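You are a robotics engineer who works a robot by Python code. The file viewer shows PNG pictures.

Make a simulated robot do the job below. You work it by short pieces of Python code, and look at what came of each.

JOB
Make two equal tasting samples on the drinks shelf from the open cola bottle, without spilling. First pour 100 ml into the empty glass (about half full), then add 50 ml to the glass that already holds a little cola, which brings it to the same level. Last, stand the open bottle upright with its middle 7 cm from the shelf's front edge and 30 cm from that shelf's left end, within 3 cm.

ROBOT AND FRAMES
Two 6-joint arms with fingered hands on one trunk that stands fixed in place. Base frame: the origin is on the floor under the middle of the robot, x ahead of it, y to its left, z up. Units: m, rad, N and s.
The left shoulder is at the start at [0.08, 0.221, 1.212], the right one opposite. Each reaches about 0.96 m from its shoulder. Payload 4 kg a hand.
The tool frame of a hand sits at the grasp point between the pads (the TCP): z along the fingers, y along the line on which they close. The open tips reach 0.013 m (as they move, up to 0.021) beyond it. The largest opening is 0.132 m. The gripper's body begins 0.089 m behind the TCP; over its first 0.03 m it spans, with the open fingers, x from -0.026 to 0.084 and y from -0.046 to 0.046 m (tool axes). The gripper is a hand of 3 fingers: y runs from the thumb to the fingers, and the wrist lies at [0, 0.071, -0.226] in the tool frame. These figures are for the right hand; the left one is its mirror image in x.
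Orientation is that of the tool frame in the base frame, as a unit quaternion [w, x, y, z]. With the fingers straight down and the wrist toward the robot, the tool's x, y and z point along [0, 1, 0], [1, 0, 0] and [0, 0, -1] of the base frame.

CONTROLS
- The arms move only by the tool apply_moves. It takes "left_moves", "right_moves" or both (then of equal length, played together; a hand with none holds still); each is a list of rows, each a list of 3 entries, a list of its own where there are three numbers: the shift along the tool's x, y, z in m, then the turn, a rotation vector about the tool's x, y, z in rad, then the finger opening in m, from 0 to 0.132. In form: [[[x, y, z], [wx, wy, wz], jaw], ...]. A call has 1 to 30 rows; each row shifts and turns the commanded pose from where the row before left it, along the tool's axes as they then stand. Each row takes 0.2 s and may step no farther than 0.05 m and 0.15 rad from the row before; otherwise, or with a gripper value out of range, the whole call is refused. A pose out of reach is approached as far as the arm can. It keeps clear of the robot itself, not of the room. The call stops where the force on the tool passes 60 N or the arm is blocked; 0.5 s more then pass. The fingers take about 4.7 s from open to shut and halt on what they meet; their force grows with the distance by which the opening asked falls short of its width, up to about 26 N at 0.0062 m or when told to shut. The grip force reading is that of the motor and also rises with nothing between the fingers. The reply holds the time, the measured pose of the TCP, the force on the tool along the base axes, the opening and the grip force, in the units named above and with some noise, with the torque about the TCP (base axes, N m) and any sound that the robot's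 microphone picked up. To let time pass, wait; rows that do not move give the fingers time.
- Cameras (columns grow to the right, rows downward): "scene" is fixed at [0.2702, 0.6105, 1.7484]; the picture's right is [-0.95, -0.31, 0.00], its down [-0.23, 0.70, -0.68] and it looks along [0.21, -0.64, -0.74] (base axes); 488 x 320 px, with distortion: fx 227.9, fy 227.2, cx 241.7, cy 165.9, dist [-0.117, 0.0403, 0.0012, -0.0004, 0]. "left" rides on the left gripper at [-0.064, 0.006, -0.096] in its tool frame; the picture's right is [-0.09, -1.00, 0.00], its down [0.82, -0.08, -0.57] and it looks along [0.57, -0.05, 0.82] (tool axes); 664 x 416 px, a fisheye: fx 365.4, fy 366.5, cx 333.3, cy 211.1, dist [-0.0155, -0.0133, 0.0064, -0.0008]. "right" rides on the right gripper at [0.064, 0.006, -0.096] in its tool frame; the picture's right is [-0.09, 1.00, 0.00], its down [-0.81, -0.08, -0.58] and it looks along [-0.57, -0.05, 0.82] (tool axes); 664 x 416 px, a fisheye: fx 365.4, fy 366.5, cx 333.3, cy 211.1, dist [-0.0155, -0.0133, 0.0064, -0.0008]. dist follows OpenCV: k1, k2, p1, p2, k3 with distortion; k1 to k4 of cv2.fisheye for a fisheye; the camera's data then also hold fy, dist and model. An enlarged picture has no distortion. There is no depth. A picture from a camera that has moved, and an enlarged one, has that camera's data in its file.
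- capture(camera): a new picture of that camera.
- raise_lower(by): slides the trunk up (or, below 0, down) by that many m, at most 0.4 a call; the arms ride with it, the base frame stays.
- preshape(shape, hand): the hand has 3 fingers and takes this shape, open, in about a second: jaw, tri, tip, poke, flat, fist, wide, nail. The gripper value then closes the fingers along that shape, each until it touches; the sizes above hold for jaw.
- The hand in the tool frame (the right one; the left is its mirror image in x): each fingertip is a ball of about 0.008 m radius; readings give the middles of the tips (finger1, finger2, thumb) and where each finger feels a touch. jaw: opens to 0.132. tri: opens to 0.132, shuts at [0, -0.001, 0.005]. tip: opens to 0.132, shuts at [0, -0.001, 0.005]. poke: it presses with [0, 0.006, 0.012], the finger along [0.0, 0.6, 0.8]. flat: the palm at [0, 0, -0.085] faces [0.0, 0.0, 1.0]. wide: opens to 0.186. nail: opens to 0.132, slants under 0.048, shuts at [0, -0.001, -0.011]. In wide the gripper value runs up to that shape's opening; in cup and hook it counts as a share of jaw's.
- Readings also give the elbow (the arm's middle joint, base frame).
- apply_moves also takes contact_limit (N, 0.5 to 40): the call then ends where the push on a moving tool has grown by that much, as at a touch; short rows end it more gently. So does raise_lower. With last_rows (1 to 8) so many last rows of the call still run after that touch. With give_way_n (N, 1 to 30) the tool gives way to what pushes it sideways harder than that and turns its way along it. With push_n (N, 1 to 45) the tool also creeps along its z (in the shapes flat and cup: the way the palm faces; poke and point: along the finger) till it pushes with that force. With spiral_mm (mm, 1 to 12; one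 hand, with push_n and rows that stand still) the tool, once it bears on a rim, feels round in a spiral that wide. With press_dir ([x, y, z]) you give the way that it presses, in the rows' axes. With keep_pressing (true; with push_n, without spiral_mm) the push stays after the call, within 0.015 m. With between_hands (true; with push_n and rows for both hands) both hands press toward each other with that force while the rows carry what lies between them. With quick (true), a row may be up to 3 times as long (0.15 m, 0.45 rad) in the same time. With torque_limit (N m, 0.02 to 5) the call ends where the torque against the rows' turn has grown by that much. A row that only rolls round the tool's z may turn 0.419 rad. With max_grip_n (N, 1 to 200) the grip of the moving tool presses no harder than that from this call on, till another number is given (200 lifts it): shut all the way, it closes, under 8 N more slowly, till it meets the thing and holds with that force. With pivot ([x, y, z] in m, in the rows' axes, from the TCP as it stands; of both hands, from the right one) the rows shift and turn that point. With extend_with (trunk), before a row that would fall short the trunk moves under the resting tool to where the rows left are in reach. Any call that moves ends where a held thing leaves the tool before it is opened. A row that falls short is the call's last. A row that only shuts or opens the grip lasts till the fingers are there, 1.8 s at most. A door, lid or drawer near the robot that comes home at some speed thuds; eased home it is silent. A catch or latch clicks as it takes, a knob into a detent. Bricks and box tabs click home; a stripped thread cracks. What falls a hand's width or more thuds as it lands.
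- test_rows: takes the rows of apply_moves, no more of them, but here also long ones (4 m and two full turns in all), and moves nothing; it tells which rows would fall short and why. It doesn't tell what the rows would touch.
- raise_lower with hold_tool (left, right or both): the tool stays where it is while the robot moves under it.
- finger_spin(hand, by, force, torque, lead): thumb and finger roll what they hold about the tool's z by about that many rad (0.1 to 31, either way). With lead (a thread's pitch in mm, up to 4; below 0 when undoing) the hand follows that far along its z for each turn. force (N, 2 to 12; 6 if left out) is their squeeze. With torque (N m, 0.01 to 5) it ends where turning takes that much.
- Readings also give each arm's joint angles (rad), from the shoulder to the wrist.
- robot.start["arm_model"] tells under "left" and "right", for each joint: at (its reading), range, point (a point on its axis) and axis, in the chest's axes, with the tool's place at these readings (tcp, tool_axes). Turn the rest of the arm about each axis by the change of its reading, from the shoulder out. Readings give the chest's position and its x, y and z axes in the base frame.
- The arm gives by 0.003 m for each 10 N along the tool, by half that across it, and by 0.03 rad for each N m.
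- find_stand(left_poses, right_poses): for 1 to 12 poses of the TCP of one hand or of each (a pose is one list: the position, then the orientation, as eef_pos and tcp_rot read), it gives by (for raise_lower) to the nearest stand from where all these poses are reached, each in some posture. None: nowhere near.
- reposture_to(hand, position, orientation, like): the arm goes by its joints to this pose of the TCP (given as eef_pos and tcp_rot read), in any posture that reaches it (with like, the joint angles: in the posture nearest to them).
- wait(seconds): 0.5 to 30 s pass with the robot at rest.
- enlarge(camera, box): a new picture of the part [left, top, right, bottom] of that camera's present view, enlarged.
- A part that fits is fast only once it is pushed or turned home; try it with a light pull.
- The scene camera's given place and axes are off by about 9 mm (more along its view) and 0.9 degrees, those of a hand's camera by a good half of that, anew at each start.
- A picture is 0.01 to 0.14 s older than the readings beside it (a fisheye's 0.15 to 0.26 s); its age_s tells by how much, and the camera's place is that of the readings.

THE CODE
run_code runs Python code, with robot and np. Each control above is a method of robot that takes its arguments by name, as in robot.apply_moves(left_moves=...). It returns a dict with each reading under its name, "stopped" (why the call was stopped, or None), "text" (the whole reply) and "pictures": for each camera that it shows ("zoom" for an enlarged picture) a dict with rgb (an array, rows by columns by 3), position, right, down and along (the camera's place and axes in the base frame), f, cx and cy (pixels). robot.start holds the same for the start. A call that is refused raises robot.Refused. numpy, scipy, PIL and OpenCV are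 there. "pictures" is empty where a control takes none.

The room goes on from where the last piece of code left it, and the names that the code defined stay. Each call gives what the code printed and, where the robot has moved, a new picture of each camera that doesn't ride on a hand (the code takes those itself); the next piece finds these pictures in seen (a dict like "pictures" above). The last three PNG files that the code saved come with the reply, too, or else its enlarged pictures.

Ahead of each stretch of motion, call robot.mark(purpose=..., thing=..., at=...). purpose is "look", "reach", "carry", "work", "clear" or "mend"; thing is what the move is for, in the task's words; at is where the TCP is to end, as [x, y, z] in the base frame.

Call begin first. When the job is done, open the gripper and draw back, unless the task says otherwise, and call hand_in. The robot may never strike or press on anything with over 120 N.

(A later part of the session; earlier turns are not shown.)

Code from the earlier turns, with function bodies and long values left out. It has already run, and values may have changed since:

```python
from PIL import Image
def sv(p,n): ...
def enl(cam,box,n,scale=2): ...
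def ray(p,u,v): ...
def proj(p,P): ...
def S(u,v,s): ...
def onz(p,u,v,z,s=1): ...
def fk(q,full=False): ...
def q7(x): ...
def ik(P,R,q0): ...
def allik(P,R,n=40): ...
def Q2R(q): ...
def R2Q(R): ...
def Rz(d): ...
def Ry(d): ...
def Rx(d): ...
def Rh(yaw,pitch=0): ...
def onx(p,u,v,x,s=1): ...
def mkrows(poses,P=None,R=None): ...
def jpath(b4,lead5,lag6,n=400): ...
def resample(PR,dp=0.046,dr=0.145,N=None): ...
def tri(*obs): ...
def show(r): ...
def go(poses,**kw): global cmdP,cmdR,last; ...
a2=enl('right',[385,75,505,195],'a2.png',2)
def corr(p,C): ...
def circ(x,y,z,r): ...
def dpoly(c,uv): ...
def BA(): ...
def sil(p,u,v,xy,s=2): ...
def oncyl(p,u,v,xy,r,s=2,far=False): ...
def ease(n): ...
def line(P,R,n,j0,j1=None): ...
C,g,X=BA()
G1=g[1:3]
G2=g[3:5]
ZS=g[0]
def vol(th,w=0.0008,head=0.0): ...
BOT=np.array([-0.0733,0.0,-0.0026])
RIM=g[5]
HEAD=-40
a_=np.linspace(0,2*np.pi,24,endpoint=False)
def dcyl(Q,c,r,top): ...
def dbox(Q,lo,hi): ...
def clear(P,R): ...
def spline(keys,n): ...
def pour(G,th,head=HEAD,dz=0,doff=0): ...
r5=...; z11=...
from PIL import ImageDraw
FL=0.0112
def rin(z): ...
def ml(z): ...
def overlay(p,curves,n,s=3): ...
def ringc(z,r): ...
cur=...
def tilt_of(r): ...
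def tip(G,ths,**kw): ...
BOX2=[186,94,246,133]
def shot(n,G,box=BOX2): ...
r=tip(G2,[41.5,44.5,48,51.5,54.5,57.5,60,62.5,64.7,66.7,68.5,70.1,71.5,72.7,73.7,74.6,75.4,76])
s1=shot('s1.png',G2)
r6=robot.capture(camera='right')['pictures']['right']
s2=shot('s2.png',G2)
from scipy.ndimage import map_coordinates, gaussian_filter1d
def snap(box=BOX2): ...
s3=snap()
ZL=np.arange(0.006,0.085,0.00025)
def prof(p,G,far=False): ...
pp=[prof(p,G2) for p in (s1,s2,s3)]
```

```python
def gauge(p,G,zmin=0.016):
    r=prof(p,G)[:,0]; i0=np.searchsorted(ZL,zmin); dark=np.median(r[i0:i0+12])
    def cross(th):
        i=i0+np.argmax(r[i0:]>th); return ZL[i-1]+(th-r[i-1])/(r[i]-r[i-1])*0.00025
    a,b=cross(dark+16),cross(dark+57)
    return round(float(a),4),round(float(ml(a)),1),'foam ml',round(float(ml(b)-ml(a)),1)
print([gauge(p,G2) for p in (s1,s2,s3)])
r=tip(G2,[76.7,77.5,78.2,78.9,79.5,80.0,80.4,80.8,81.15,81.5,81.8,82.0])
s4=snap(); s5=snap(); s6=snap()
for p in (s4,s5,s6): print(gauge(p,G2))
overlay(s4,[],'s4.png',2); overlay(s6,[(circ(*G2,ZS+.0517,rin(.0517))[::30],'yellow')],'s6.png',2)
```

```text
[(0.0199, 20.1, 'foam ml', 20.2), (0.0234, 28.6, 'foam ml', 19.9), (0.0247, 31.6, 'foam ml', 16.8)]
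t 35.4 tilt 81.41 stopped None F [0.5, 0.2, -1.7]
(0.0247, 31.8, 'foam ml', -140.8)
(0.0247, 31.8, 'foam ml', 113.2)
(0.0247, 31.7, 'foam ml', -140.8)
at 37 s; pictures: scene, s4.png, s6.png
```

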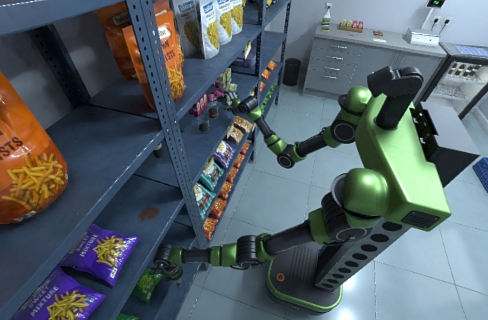

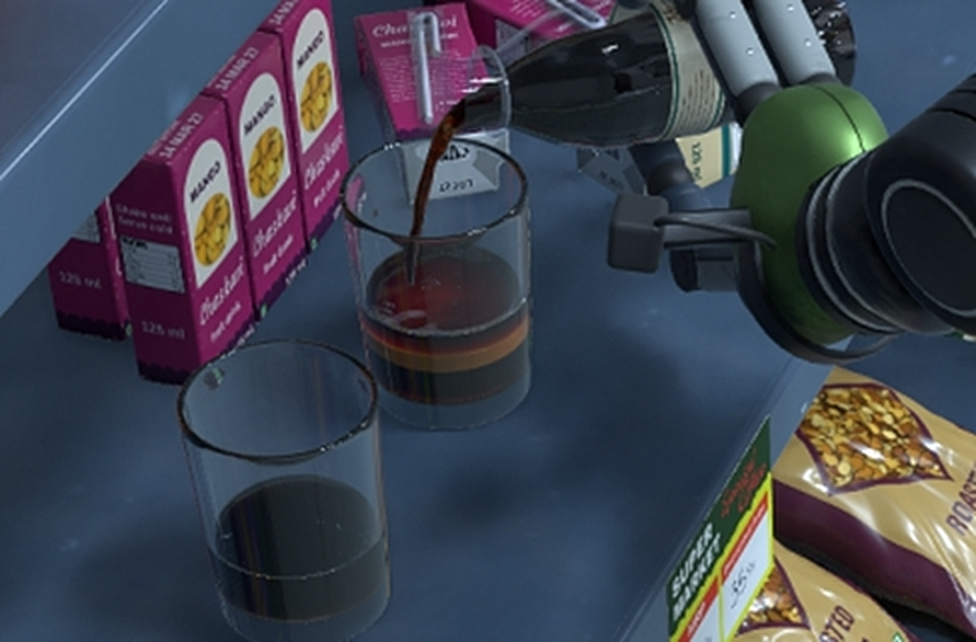

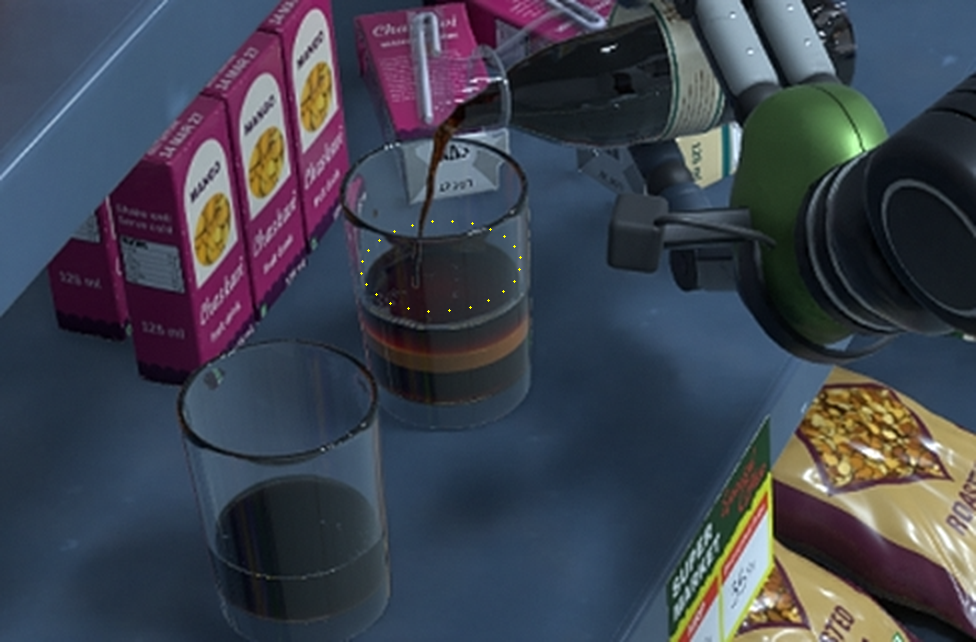

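```python
s7=snap(); s7b=snap([196,97,236,123])
pp=[prof(p,G2) for p in (s4,s6,s7)]+[prof(s7,G2,True)]
for i in range(100,200,2): print('%.4f %.0f'%(ZL[i],ml(ZL[i])),*[p[i].round() for p in pp])
p1=prof(s7,G1); p1f=prof(s7,G1,True)
for i in range(90,120,2): print('G1 %.4f'%ZL[i],p1[i].round(),p1f[i].round())
overlay(s7,[],'s7.png'); overlay(s7b,[],'s7b.png')
```

```text
0.0310 47 [67. 53. 43.] [67. 54. 42.] [67. 54. 42.] [32. 37. 42.]
0.0315 48 [71. 55. 44.] [71. 54. 43.] [70. 53. 43.] [31. 36. 42.]
0.0320 50 [73. 53. 43.] [72. 53. 43.] [71. 52. 43.] [31. 36. 42.]
0.0325 51 [71. 50. 43.] [72. 51. 43.] [70. 49. 42.] [30. 35. 41.]
0.0330 52 [67. 45. 40.] [67. 45. 40.] [66. 45. 40.] [30. 35. 41.]
0.0335 53 [62. 41. 37.] [63. 40. 38.] [62. 40. 37.] [30. 35. 41.]
0.0340 55 [58. 37. 36.] [58. 37. 37.] [59. 38. 37.] [30. 35. 41.]
0.0345 56 [54. 35. 37.] [55. 35. 37.] [55. 36. 37.] [30. 36. 40.]
0.0350 57 [51. 35. 38.] [52. 35. 37.] [52. 35. 37.] [30. 35. 41.]
0.0355 58 [48. 35. 38.] [49. 35. 38.] [49. 34. 37.] [30. 36. 41.]
0.0360 60 [45. 35. 38.] [46. 35. 38.] [46. 33. 37.] [30. 37. 42.]
0.0365 61 [42. 34. 37.] [43. 35. 39.] [43. 34. 38.] [29. 36. 40.]
0.0370 62 [40. 34. 37.] [41. 35. 39.] [40. 34. 38.] [28. 35. 40.]
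0.0375 63 [37. 35. 38.] [39. 35. 38.] [37. 33. 38.] [29. 35. 39.]
0.0380 65 [36. 35. 38.] [37. 35. 39.] [36. 34. 38.] [29. 36. 42.]
0.0385 66 [34. 36. 39.] [35. 35. 39.] [35. 35. 38.] [29. 36. 41.]
0.0390 67 [32. 34. 38.] [34. 35. 39.] [34. 35. 38.] [29. 35. 40.]
0.0395 68 [29. 32. 36.] [33. 35. 39.] [33. 35. 39.] [28. 34. 39.]
0.0400 70 [32. 35. 41.] [33. 35. 39.] [33. 35. 39.] [30. 35. 39.]
0.0405 71 [42. 44. 48.] [33. 36. 39.] [33. 35. 38.] [31. 37. 40.]
0.0410 72 [56. 59. 62.] [32. 36. 39.] [32. 35. 39.] [31. 35. 39.]
0.0415 73 [66. 70. 74.] [31. 35. 38.] [31. 35. 39.] [30. 35. 40.]
0.0420 75 [71. 73. 78.] [29. 34. 37.] [31. 34. 39.] [30. 35. 40.]
0.0425 76 [70. 71. 75.] [27. 32. 36.] [31. 35. 39.] [31. 36. 41.]
0.0430 77 [61. 61. 66.] [25. 31. 37.] [30. 35. 39.] [33. 39. 44.]
0.0435 79 [52. 50. 56.] [41. 48. 50.] [29. 35. 38.] [33. 41. 46.]
0.0440 80 [46. 42. 47.] [55. 61. 63.] [29. 34. 38.] [36. 45. 49.]
0.0445 81 [45. 38. 44.] [68. 72. 78.] [29. 35. 38.] [38. 44. 49.]
0.0450 82 [47. 39. 44.] [71. 78. 82.] [30. 35. 38.] [38. 43. 47.]
0.0455 84 [50. 41. 46.] [66. 72. 78.] [33. 37. 39.] [37. 41. 44.]
0.0460 85 [50. 40. 45.] [59. 63. 70.] [33. 38. 39.] [36. 39. 41.]
0.0465 86 [50. 40. 45.] [49. 54. 58.] [31. 38. 40.] [35. 34. 38.]
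0.0470 88 [51. 40. 45.] [43. 42. 47.] [32. 37. 39.] [34. 33. 36.]
0.0475 89 [51. 40. 45.] [38. 37. 41.] [36. 42. 40.] [33. 34. 37.]
0.0480 90 [52. 41. 46.] [36. 36. 41.] [45. 49. 46.] [33. 32. 38.]
0.0485 92 [53. 41. 47.] [37. 36. 41.] [57. 59. 62.] [32. 32. 38.]
0.0490 93 [54. 41. 46.] [38. 37. 41.] [64. 69. 77.] [27. 29. 32.]
0.0495 94 [54. 41. 46.] [39. 36. 41.] [67. 75. 80.] [23. 23. 25.]
0.0500 95 [55. 41. 46.] [39. 36. 41.] [60. 68. 73.] [28. 32. 34.]
0.0505 97 [55. 41. 46.] [39. 36. 41.] [52. 55. 61.] [38. 44. 50.]
0.0510 98 [56. 41. 46.] [39. 36. 41.] [41. 48. 51.] [52. 60. 70.]
0.0515 99 [56. 39. 45.] [39. 37. 41.] [34. 40. 45.] [62. 75. 89.]
0.0520 101 [55. 39. 43.] [40. 37. 41.] [32. 37. 43.] [ 67.  83. 101.]
0.0525 102 [55. 37. 42.] [39. 37. 41.] [32. 38. 41.] [ 66.  83. 103.]
0.0530 103 [55. 37. 42.] [40. 36. 41.] [32. 38. 42.] [ 63.  82. 103.]
0.0535 105 [56. 37. 42.] [40. 36. 41.] [33. 38. 42.] [ 63.  82. 103.]
0.0540 106 [58. 38. 43.] [40. 36. 41.] [33. 38. 43.] [ 63.  81. 103.]
0.0545 107 [59. 37. 42.] [41. 36. 41.] [33. 37. 41.] [ 63.  81. 103.]
0.0550 109 [60. 38. 42.] [41. 37. 41.] [31. 36. 41.] [ 63.  82. 103.]
0.0555 110 [60. 38. 42.] [41. 37. 42.] [31. 36. 41.] [ 63.  81. 103.]
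G1 0.0285 [30. 38. 42.] [33. 40. 45.]
G1 0.0290 [29. 37. 40.] [34. 41. 46.]
G1 0.0295 [29. 35. 39.] [36. 44. 49.]
G1 0.0300 [33. 41. 43.] [41. 48. 55.]
G1 0.0305 [39. 47. 52.] [43. 52. 58.]
G1 0.0310 [45. 54. 58.] [43. 53. 60.]
G1 0.0315 [43. 52. 57.] [41. 52. 61.]
G1 0.0320 [35. 44. 49.] [44. 56. 68.]
G1 0.0325 [29. 37. 42.] [50. 64. 76.]
G1 0.0330 [27. 36. 40.] [57. 73. 87.]
G1 0.0335 [27. 35. 40.] [62. 79. 97.]
G1 0.0340 [27. 36. 41.] [63. 80. 99.]
G1 0.0345 [28. 36. 41.] [62. 79. 99.]
G1 0.0350 [28. 36. 41.] [61. 79. 99.]
G1 0.0355 [29. 36. 42.] [62. 79. 99.]
at 40 s; pictures: s7.png, s7b.png
```

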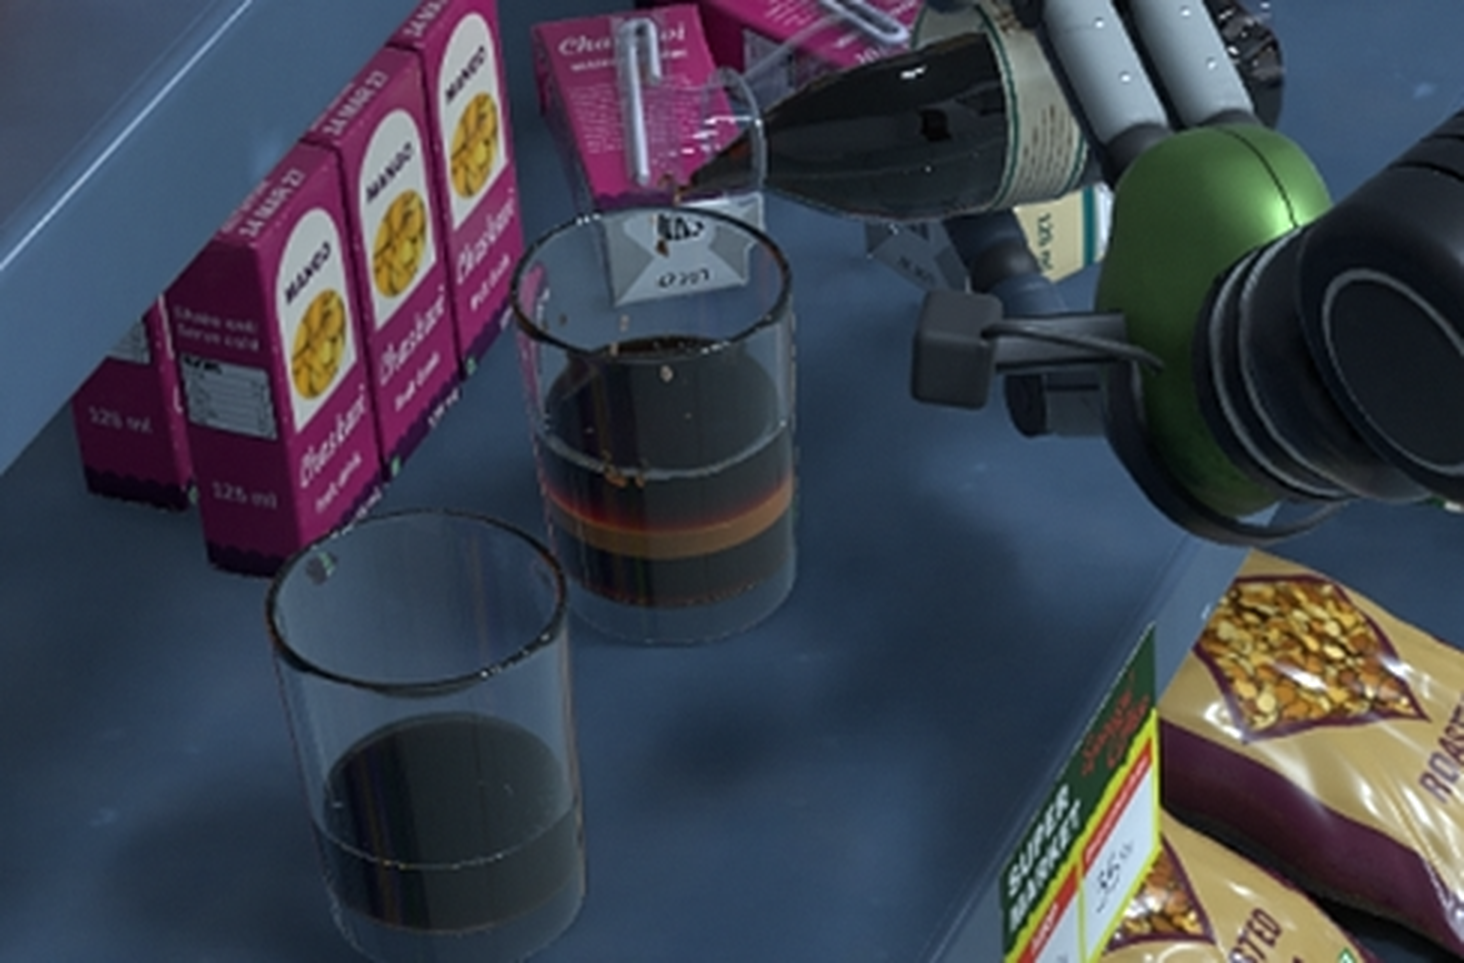

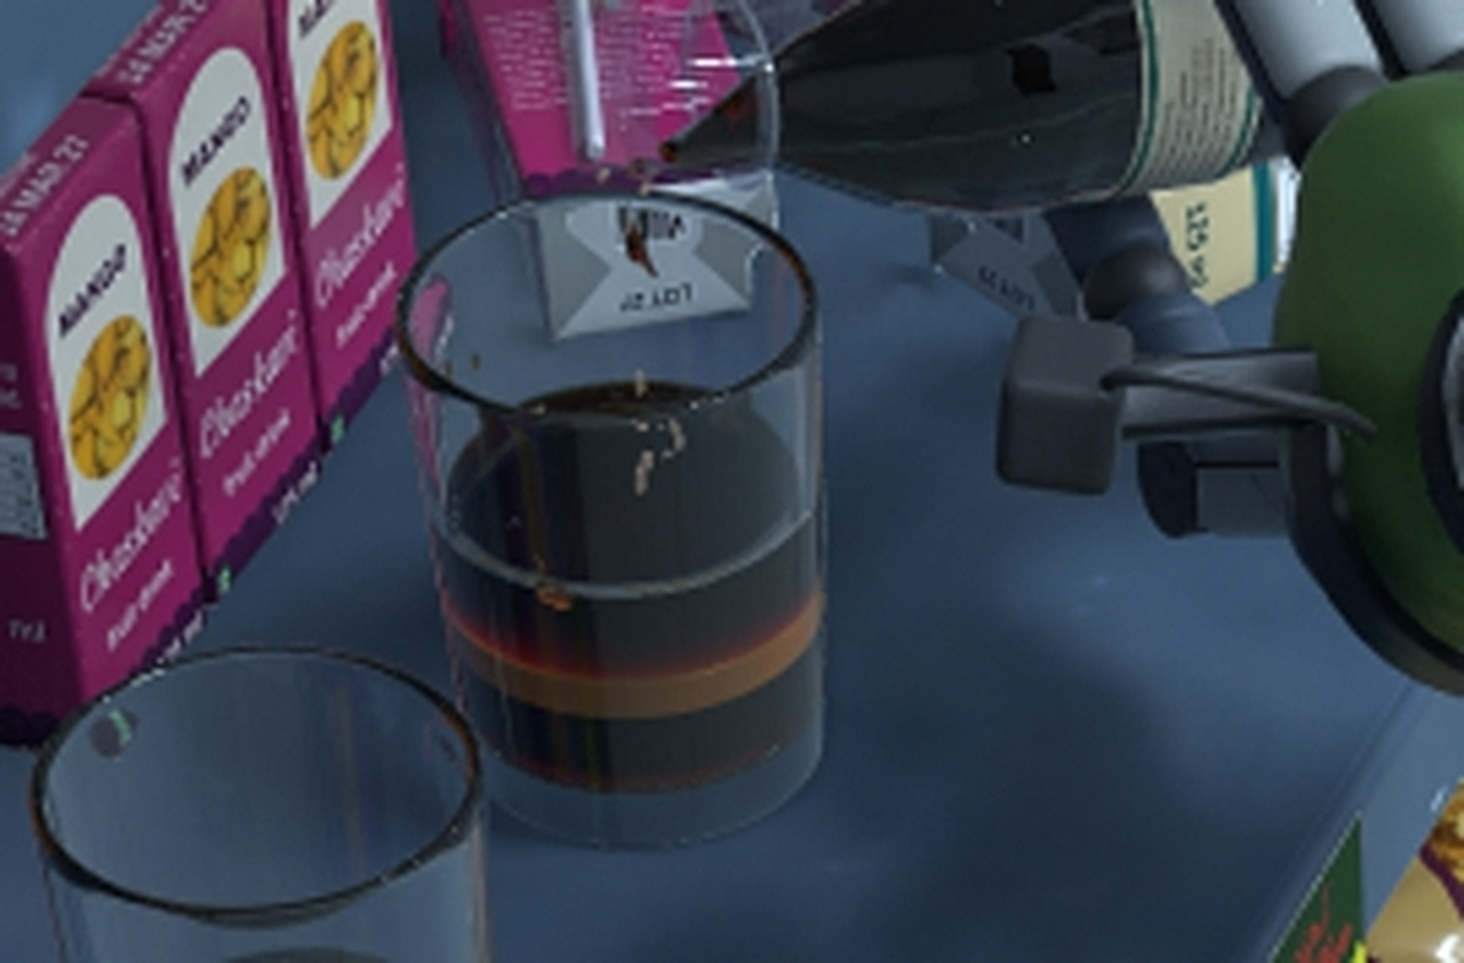

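```python
w=robot.wait(seconds=2); last=w; show(w); print(tilt_of(w))
r7=robot.capture(camera='right')['pictures']['right']; r7['st']='H7'
h7=enl('right',[150,0,520,380],'h7.png',2); h7['st']='H7'
s8=snap()
def surf(p,G,lo=0.036,hi=0.06):
    b=gaussian_filter1d(prof(p,G)[:,2],1); m=(ZL>lo)&(ZL<hi); z=ZL[m][np.argmax(b[m])]; return round(float(z),4),round(float(ml(z)),1)
print(surf(s7,G2),surf(s8,G2),surf(s8,G1,.025,.04))
overlay(s8,[(ringc(.1428,.0155),'lime'),(ringc(.082,.026),'cyan')],'s8.png')
```

```text
stopped None t 44.6
 pos [ 0.7272 -0.4811  1.0548] err [ 0.0007 -0.0002 -0.0024] roterr [ 0.0085 -0.     -0.0027]
 F [-0.3, -0.1, -1.0] T [0.07, 0.01, -0.02] open 0.0433 grip 15.3 q [0.26, 0.518, 0.0, 1.871, -0.243, -1.536, 0.408] chest [0.0041, 0.0, 1.212]
  left_mean force [0.04, -0.01, -0.07]
  right_mean force [0.18, -0.02, -1.71]
  right_touch [[0.0115, 0.0242, 0.0048], [-0.011, 0.0239, 0.0047], [0.0006, -0.0242, 0.004]]
81.62604431286842
h7.png {'f': 511.3, 'cx': 328.0, 'cy': 378.3} (664, 664, 3)
(0.0495, 94.2) (0.0515, 99.5) (0.0313, 47.7)
at 45 s; pictures: scene, h7.png, s8.png
```

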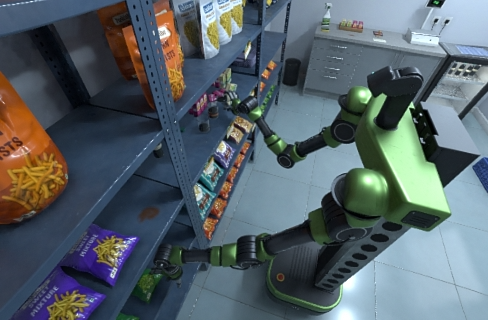

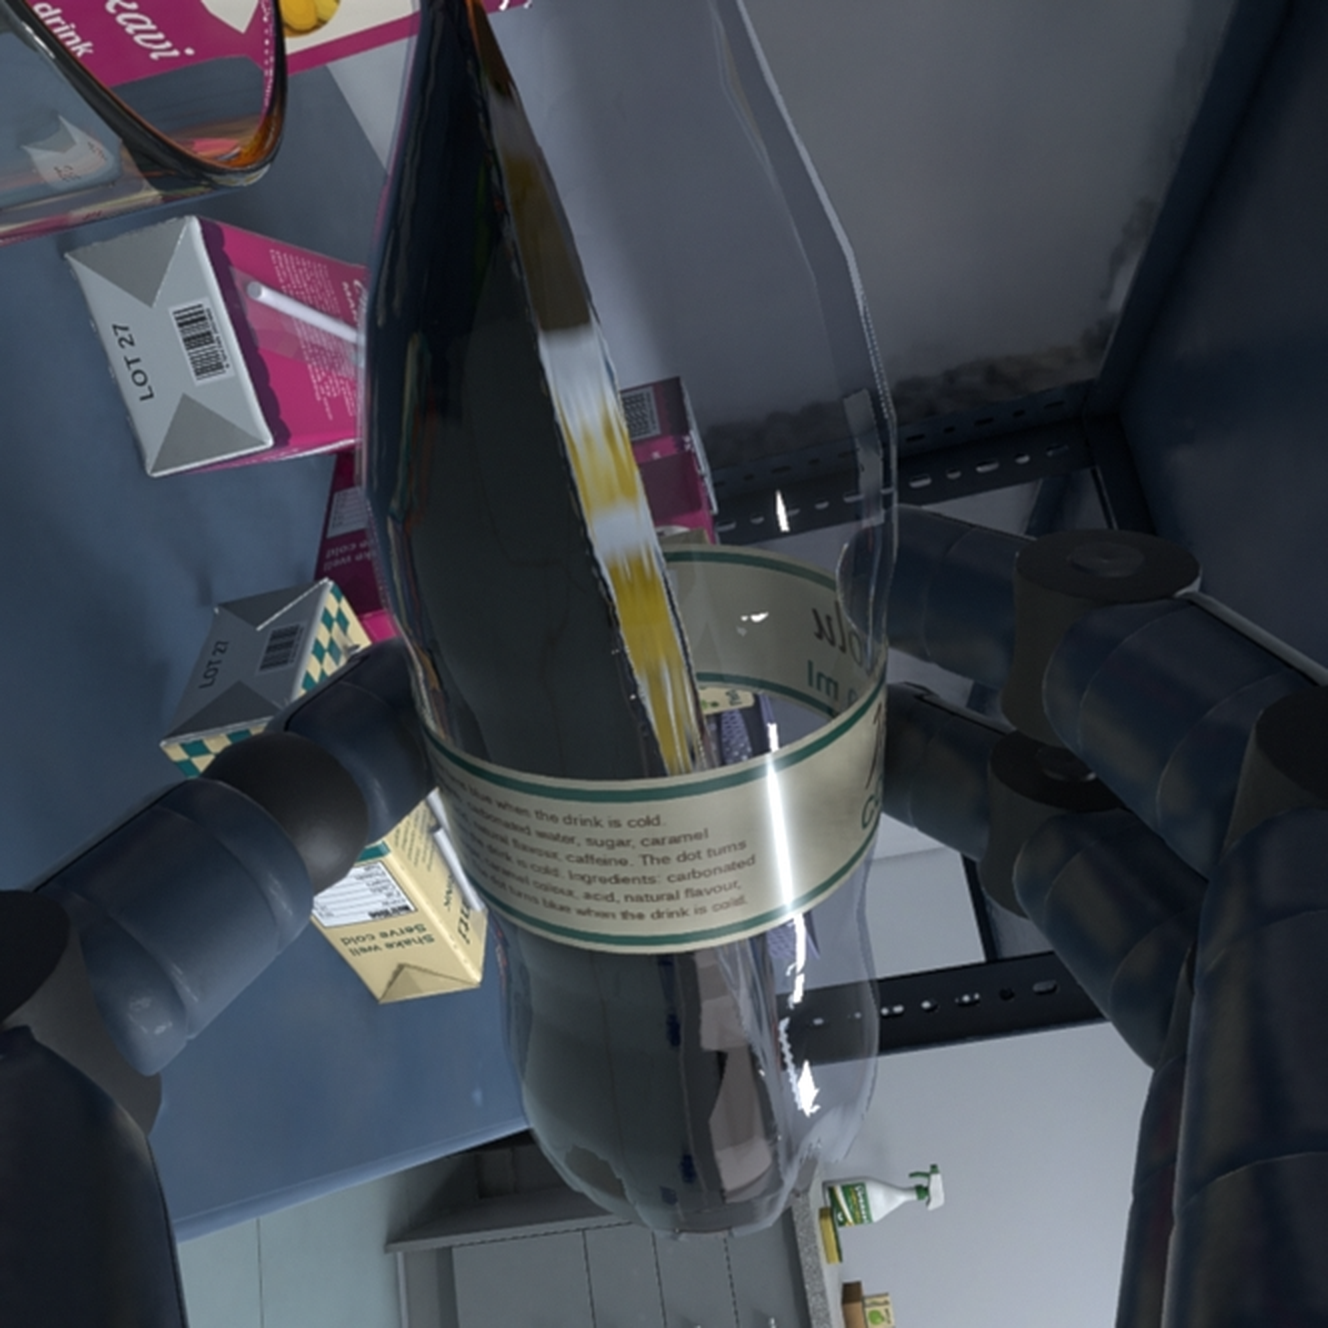

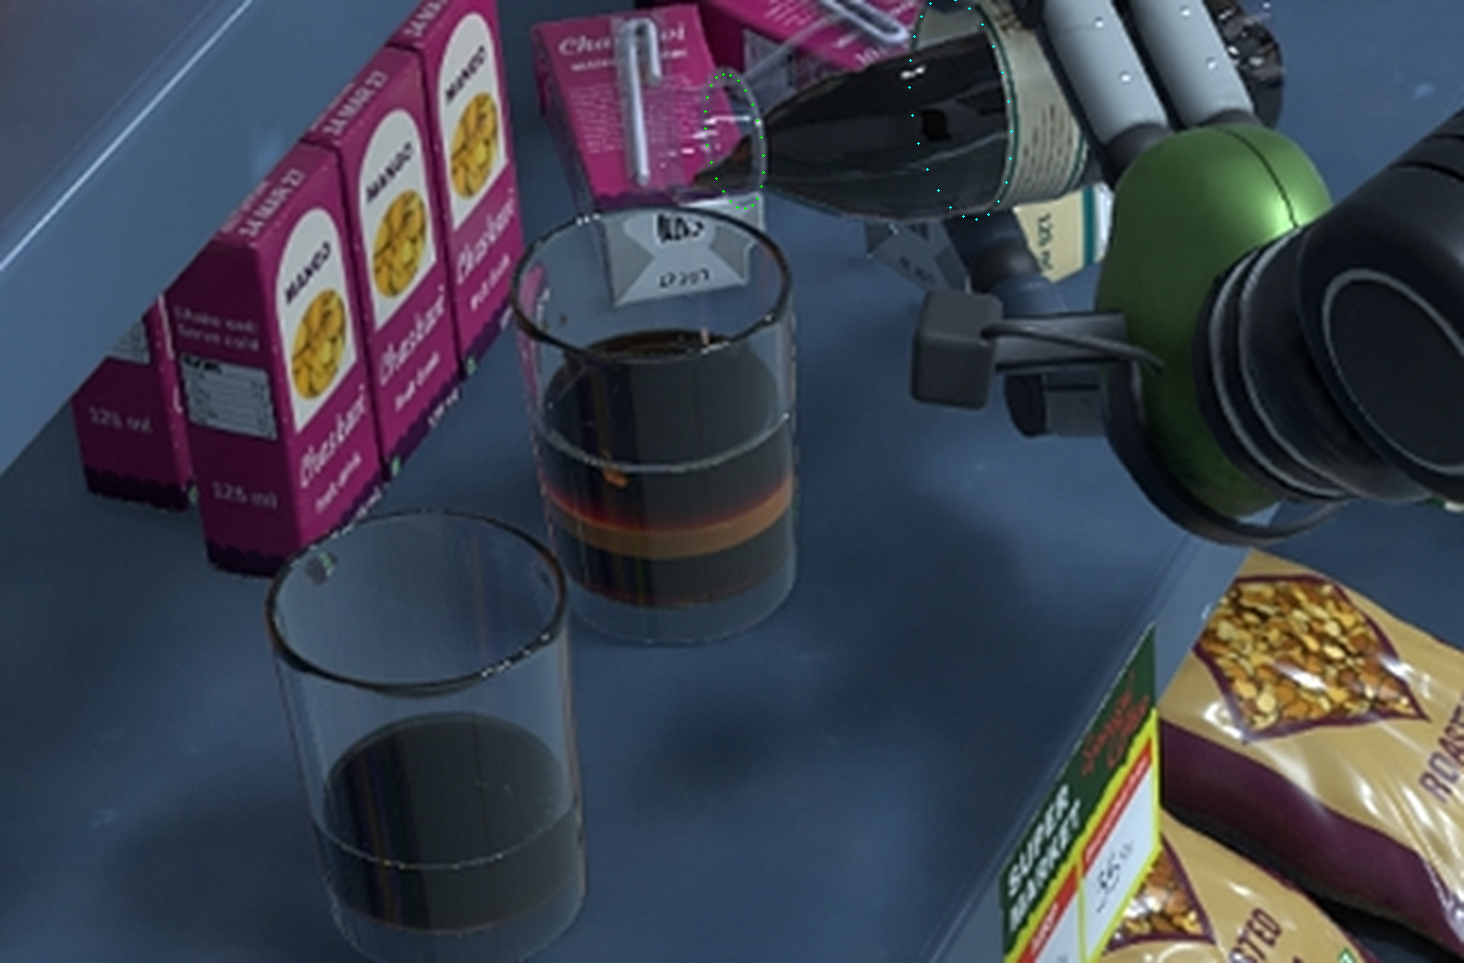

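```python
dv=Rz(HEAD)[:,1]; zv=Rz(HEAD)[:,0]
def kf(th,a,b,dz): return [*(pour(G2,th,dz=dz)[0]+a*dv+b*zv),HEAD,th]
back=[(*pour(G2,t,dz=0.001),0.0) for t in (80.5,77.5,74.5,72)]
keys=[kf(72,0,0,.001),kf(69,0,-.008,.016),kf(68,.012,-.042,.03),kf(68,.042,-.075,.03),kf(70,.078,-.088,.017),[*pour(G1,74,dz=0.002)[0],HEAD,74]]
path=back+spline(keys,14)
cl=[clear(p,R) for p,R,_ in path]; mn={k:min(c[k] for c in cl) for k in cl[0]}; print(mn,[(c['G1'],c['G2']) for c in cl])
if min(mn.values())>=0.010:
    robot.mark(purpose='carry',thing='open cola bottle to the glass that holds a little cola',at=[float(v) for v in path[-1][0]])
    r=go(path); show(r)
    s9=snap(); print(surf(s9,G2),surf(s9,G1,.025,.04))
    overlay(s9,[(ringc(.1428,.0155),'lime'),(circ(*G1,RIM,.0337)[::15],'red')],'s9.png')
    r8=robot.capture(camera='right')['pictures']['right']; Image.fromarray(r8['rgb']).resize((1328,832),Image.LANCZOS).save('r8.png')
```

```text
{'G1': 0.013, 'G2': 0.012, 'cb': 0.181, 'shelf': 0.032, 'up': 0.138, 'mango': 0.081, 'cream': 0.057} [(0.076, 0.012), (0.077, 0.012), (0.078, 0.012), (0.079, 0.012), (0.081, 0.014), (0.085, 0.019), (0.09, 0.026), (0.094, 0.031), (0.094, 0.035), (0.09, 0.037), (0.081, 0.037), (0.07, 0.038), (0.058, 0.038), (0.045, 0.038), (0.032, 0.035), (0.022, 0.033), (0.015, 0.032), (0.013, 0.032)]
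stopped None t 48.7
 pos [ 0.7247 -0.3443  1.0503] err [ 0.0013  0.001  -0.0018] roterr [ 0.0038 -0.0003 -0.0057]
 F [0.6, -1.0, -2.1] T [0.03, -0.06, -0.03] open 0.0433 grip 15.2 q [-0.016, 0.456, 0.0, 1.955, -0.379, -1.567, 0.682] chest [0.0026, 0.0006, 1.2113]
  right_touch [[0.0116, 0.0241, 0.0045], [-0.0113, 0.0241, 0.0053], [0.0, -0.0237, 0.0044]]
  right joints allow a turn about the tool's z of [1.745, -4.014]
(0.036, 59.5) (0.031, 47.1)
at 49 s; pictures: scene, s9.png, r8.png
```

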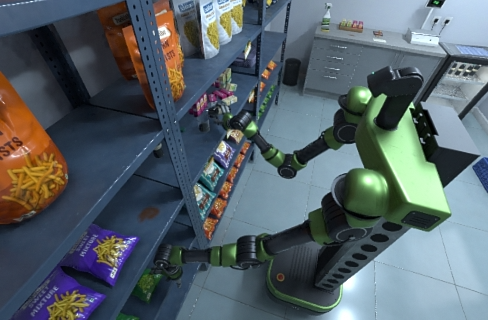

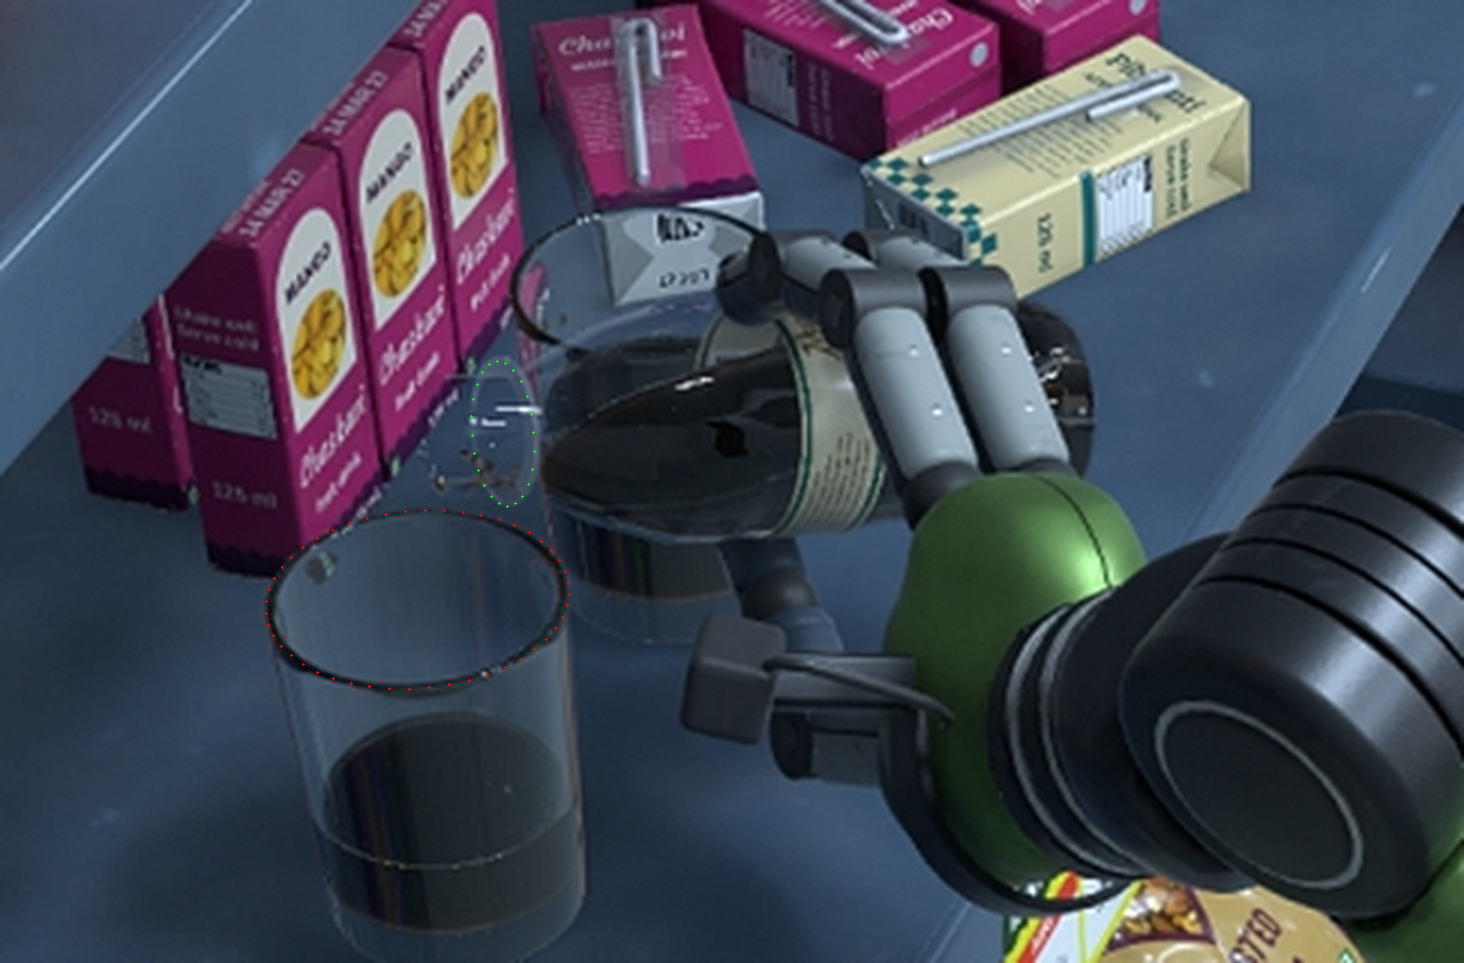

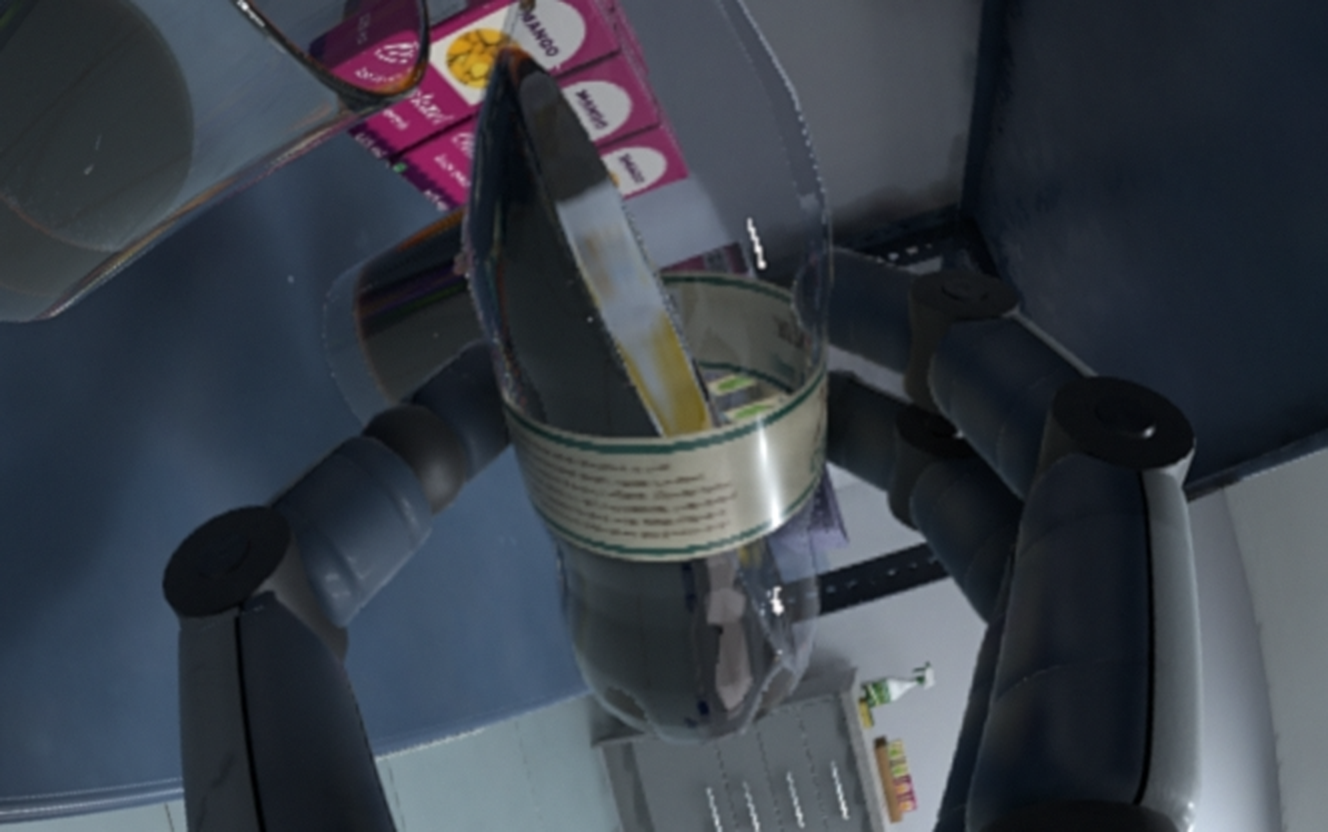

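```python
s10=snap()
pa,pb,pc=prof(s8,G2,True),prof(s9,G2,True),prof(s10,G2,True)
for i in range(160,200,2): print('%.4f'%ZL[i],pa[i].round(),pb[i].round(),pc[i].round())
robot.mark(purpose='work',thing='add 50 ml of cola to the glass that holds a little cola',at=[float(v) for v in pour(G1,86.5)[0]])
r=tip(G1,[75,77,79.2,81,82.3,83.3,84.1,84.7,85.2,85.6,85.9,86.15,86.3])
ss=[snap() for i in range(6)]
for p in ss: print(surf(p,G1,.03,.06))
overlay(ss[0],[],'t0.png',2); overlay(ss[-1],[(circ(*G1,ZS+.0515,rin(.0515))[::30],'yellow')],'t1.png')
```

```text
0.0460 [30. 34. 34.] [31. 36. 41.] [31. 35. 42.]
0.0465 [29. 32. 33.] [31. 35. 42.] [31. 36. 43.]
0.0470 [32. 32. 33.] [32. 35. 43.] [32. 35. 43.]
0.0475 [30. 33. 34.] [31. 35. 43.] [32. 35. 42.]
0.0480 [33. 31. 35.] [29. 32. 42.] [29. 32. 41.]
0.0485 [30. 30. 33.] [30. 35. 42.] [30. 35. 42.]
0.0490 [28. 28. 30.] [33. 40. 47.] [33. 40. 47.]
0.0495 [24. 23. 24.] [36. 43. 52.] [36. 43. 52.]
0.0500 [20. 18. 20.] [41. 51. 61.] [41. 51. 61.]
0.0505 [20. 17. 15.] [46. 57. 69.] [46. 58. 69.]
0.0510 [19. 17. 15.] [53. 66. 80.] [53. 66. 80.]
0.0515 [22. 22. 22.] [59. 74. 89.] [59. 74. 90.]
0.0520 [29. 32. 36.] [60. 76. 94.] [60. 76. 94.]
0.0525 [43. 50. 57.] [57. 74. 96.] [57. 74. 96.]
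0.0530 [57. 68. 81.] [55. 73. 96.] [56. 73. 96.]
0.0535 [65. 80. 96.] [54. 72. 95.] [55. 72. 95.]
0.0540 [ 66.  83. 102.] [54. 71. 94.] [54. 72. 95.]
0.0545 [ 64.  83. 103.] [54. 71. 94.] [54. 71. 94.]
0.0550 [ 63.  81. 103.] [54. 71. 94.] [53. 70. 94.]
0.0555 [ 62.  80. 103.] [55. 71. 93.] [57. 71. 93.]
t 51.7 tilt 85.8 stopped None F [0.2, 0.0, -1.8]
(0.0393, 67.7)
(0.0405, 70.9)
(0.042, 74.7)
(0.0433, 77.9)
(0.0443, 80.5)
(0.0448, 81.8)
at 55 s; pictures: scene, t0.png, t1.png
```

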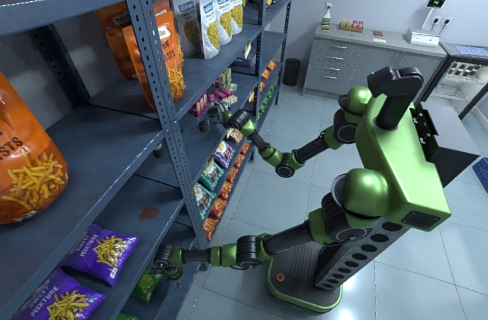

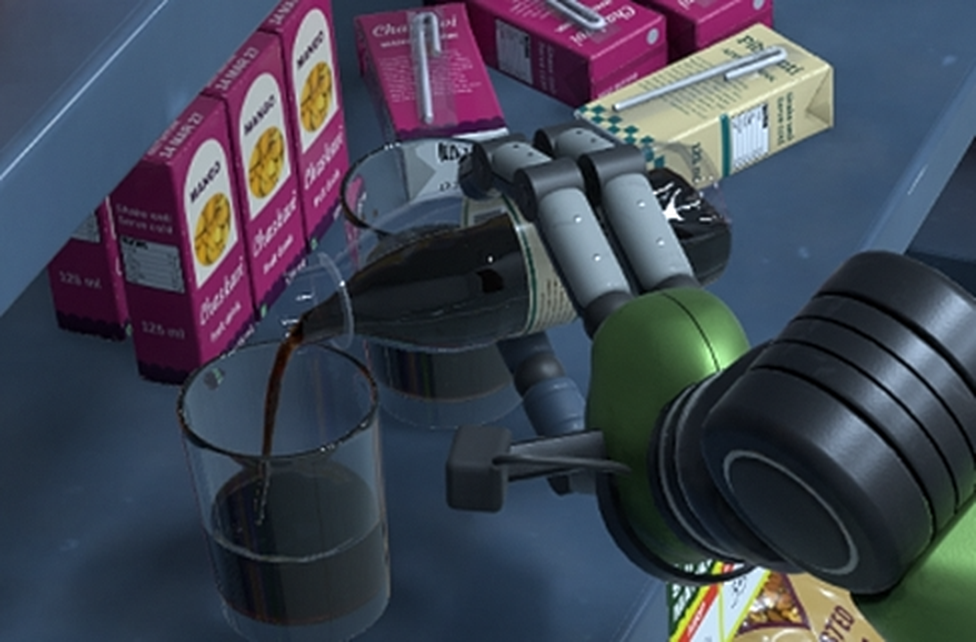

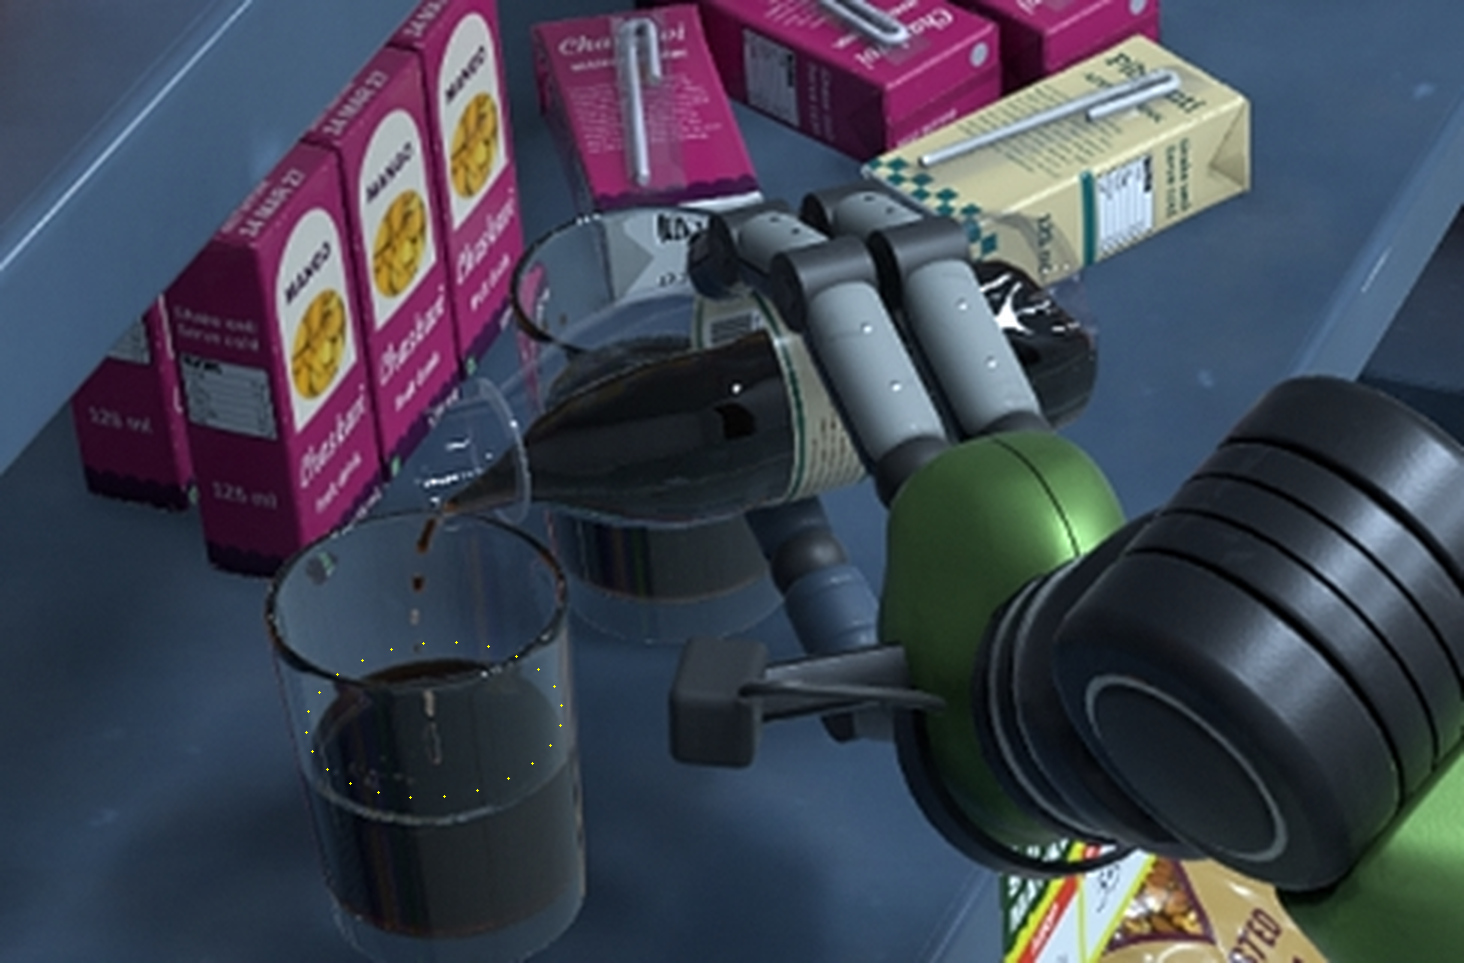

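```python
p=snap(); z,v=surf(p,G1,.04,.06); print('now',z,v)
th=86.3; dth=float(np.clip((100.5-(v+1.5))/9.0,0,1.7)); print(dth)
r=tip(G1,[th+dth*s for s in (.35,.7,1.0)]); th+=dth
ss=[]
for i in range(14):
    p=snap(); ss.append(p); z,v=surf(p,G1,.04,.06); print(z,v)
    if z>=0.0512: break
if z>=0.0510:
    r=tip(G1,[th-1.5,th-4.5,th-8,th-11])
    p=snap(); print('after',surf(p,G1,.04,.06))
overlay(ss[0],[],'t0.png',2); overlay(p,[(circ(*G1,ZS+.0515,rin(.0515))[::30],'yellow')],'t1.png')
```

```text
now 0.0475 88.9
1.1222222222222216
t 58.9 tilt 87.28 stopped None F [0.2, 0.5, -1.1]
0.0498 94.8
0.0503 96.2
0.0508 97.5
0.0513 98.8
t 62.4 tilt 76.23 stopped None F [-0.2, 0.0, -1.3]
after (0.053, 103.4)
at 63 s; pictures: scene, t0.png, t1.png
```

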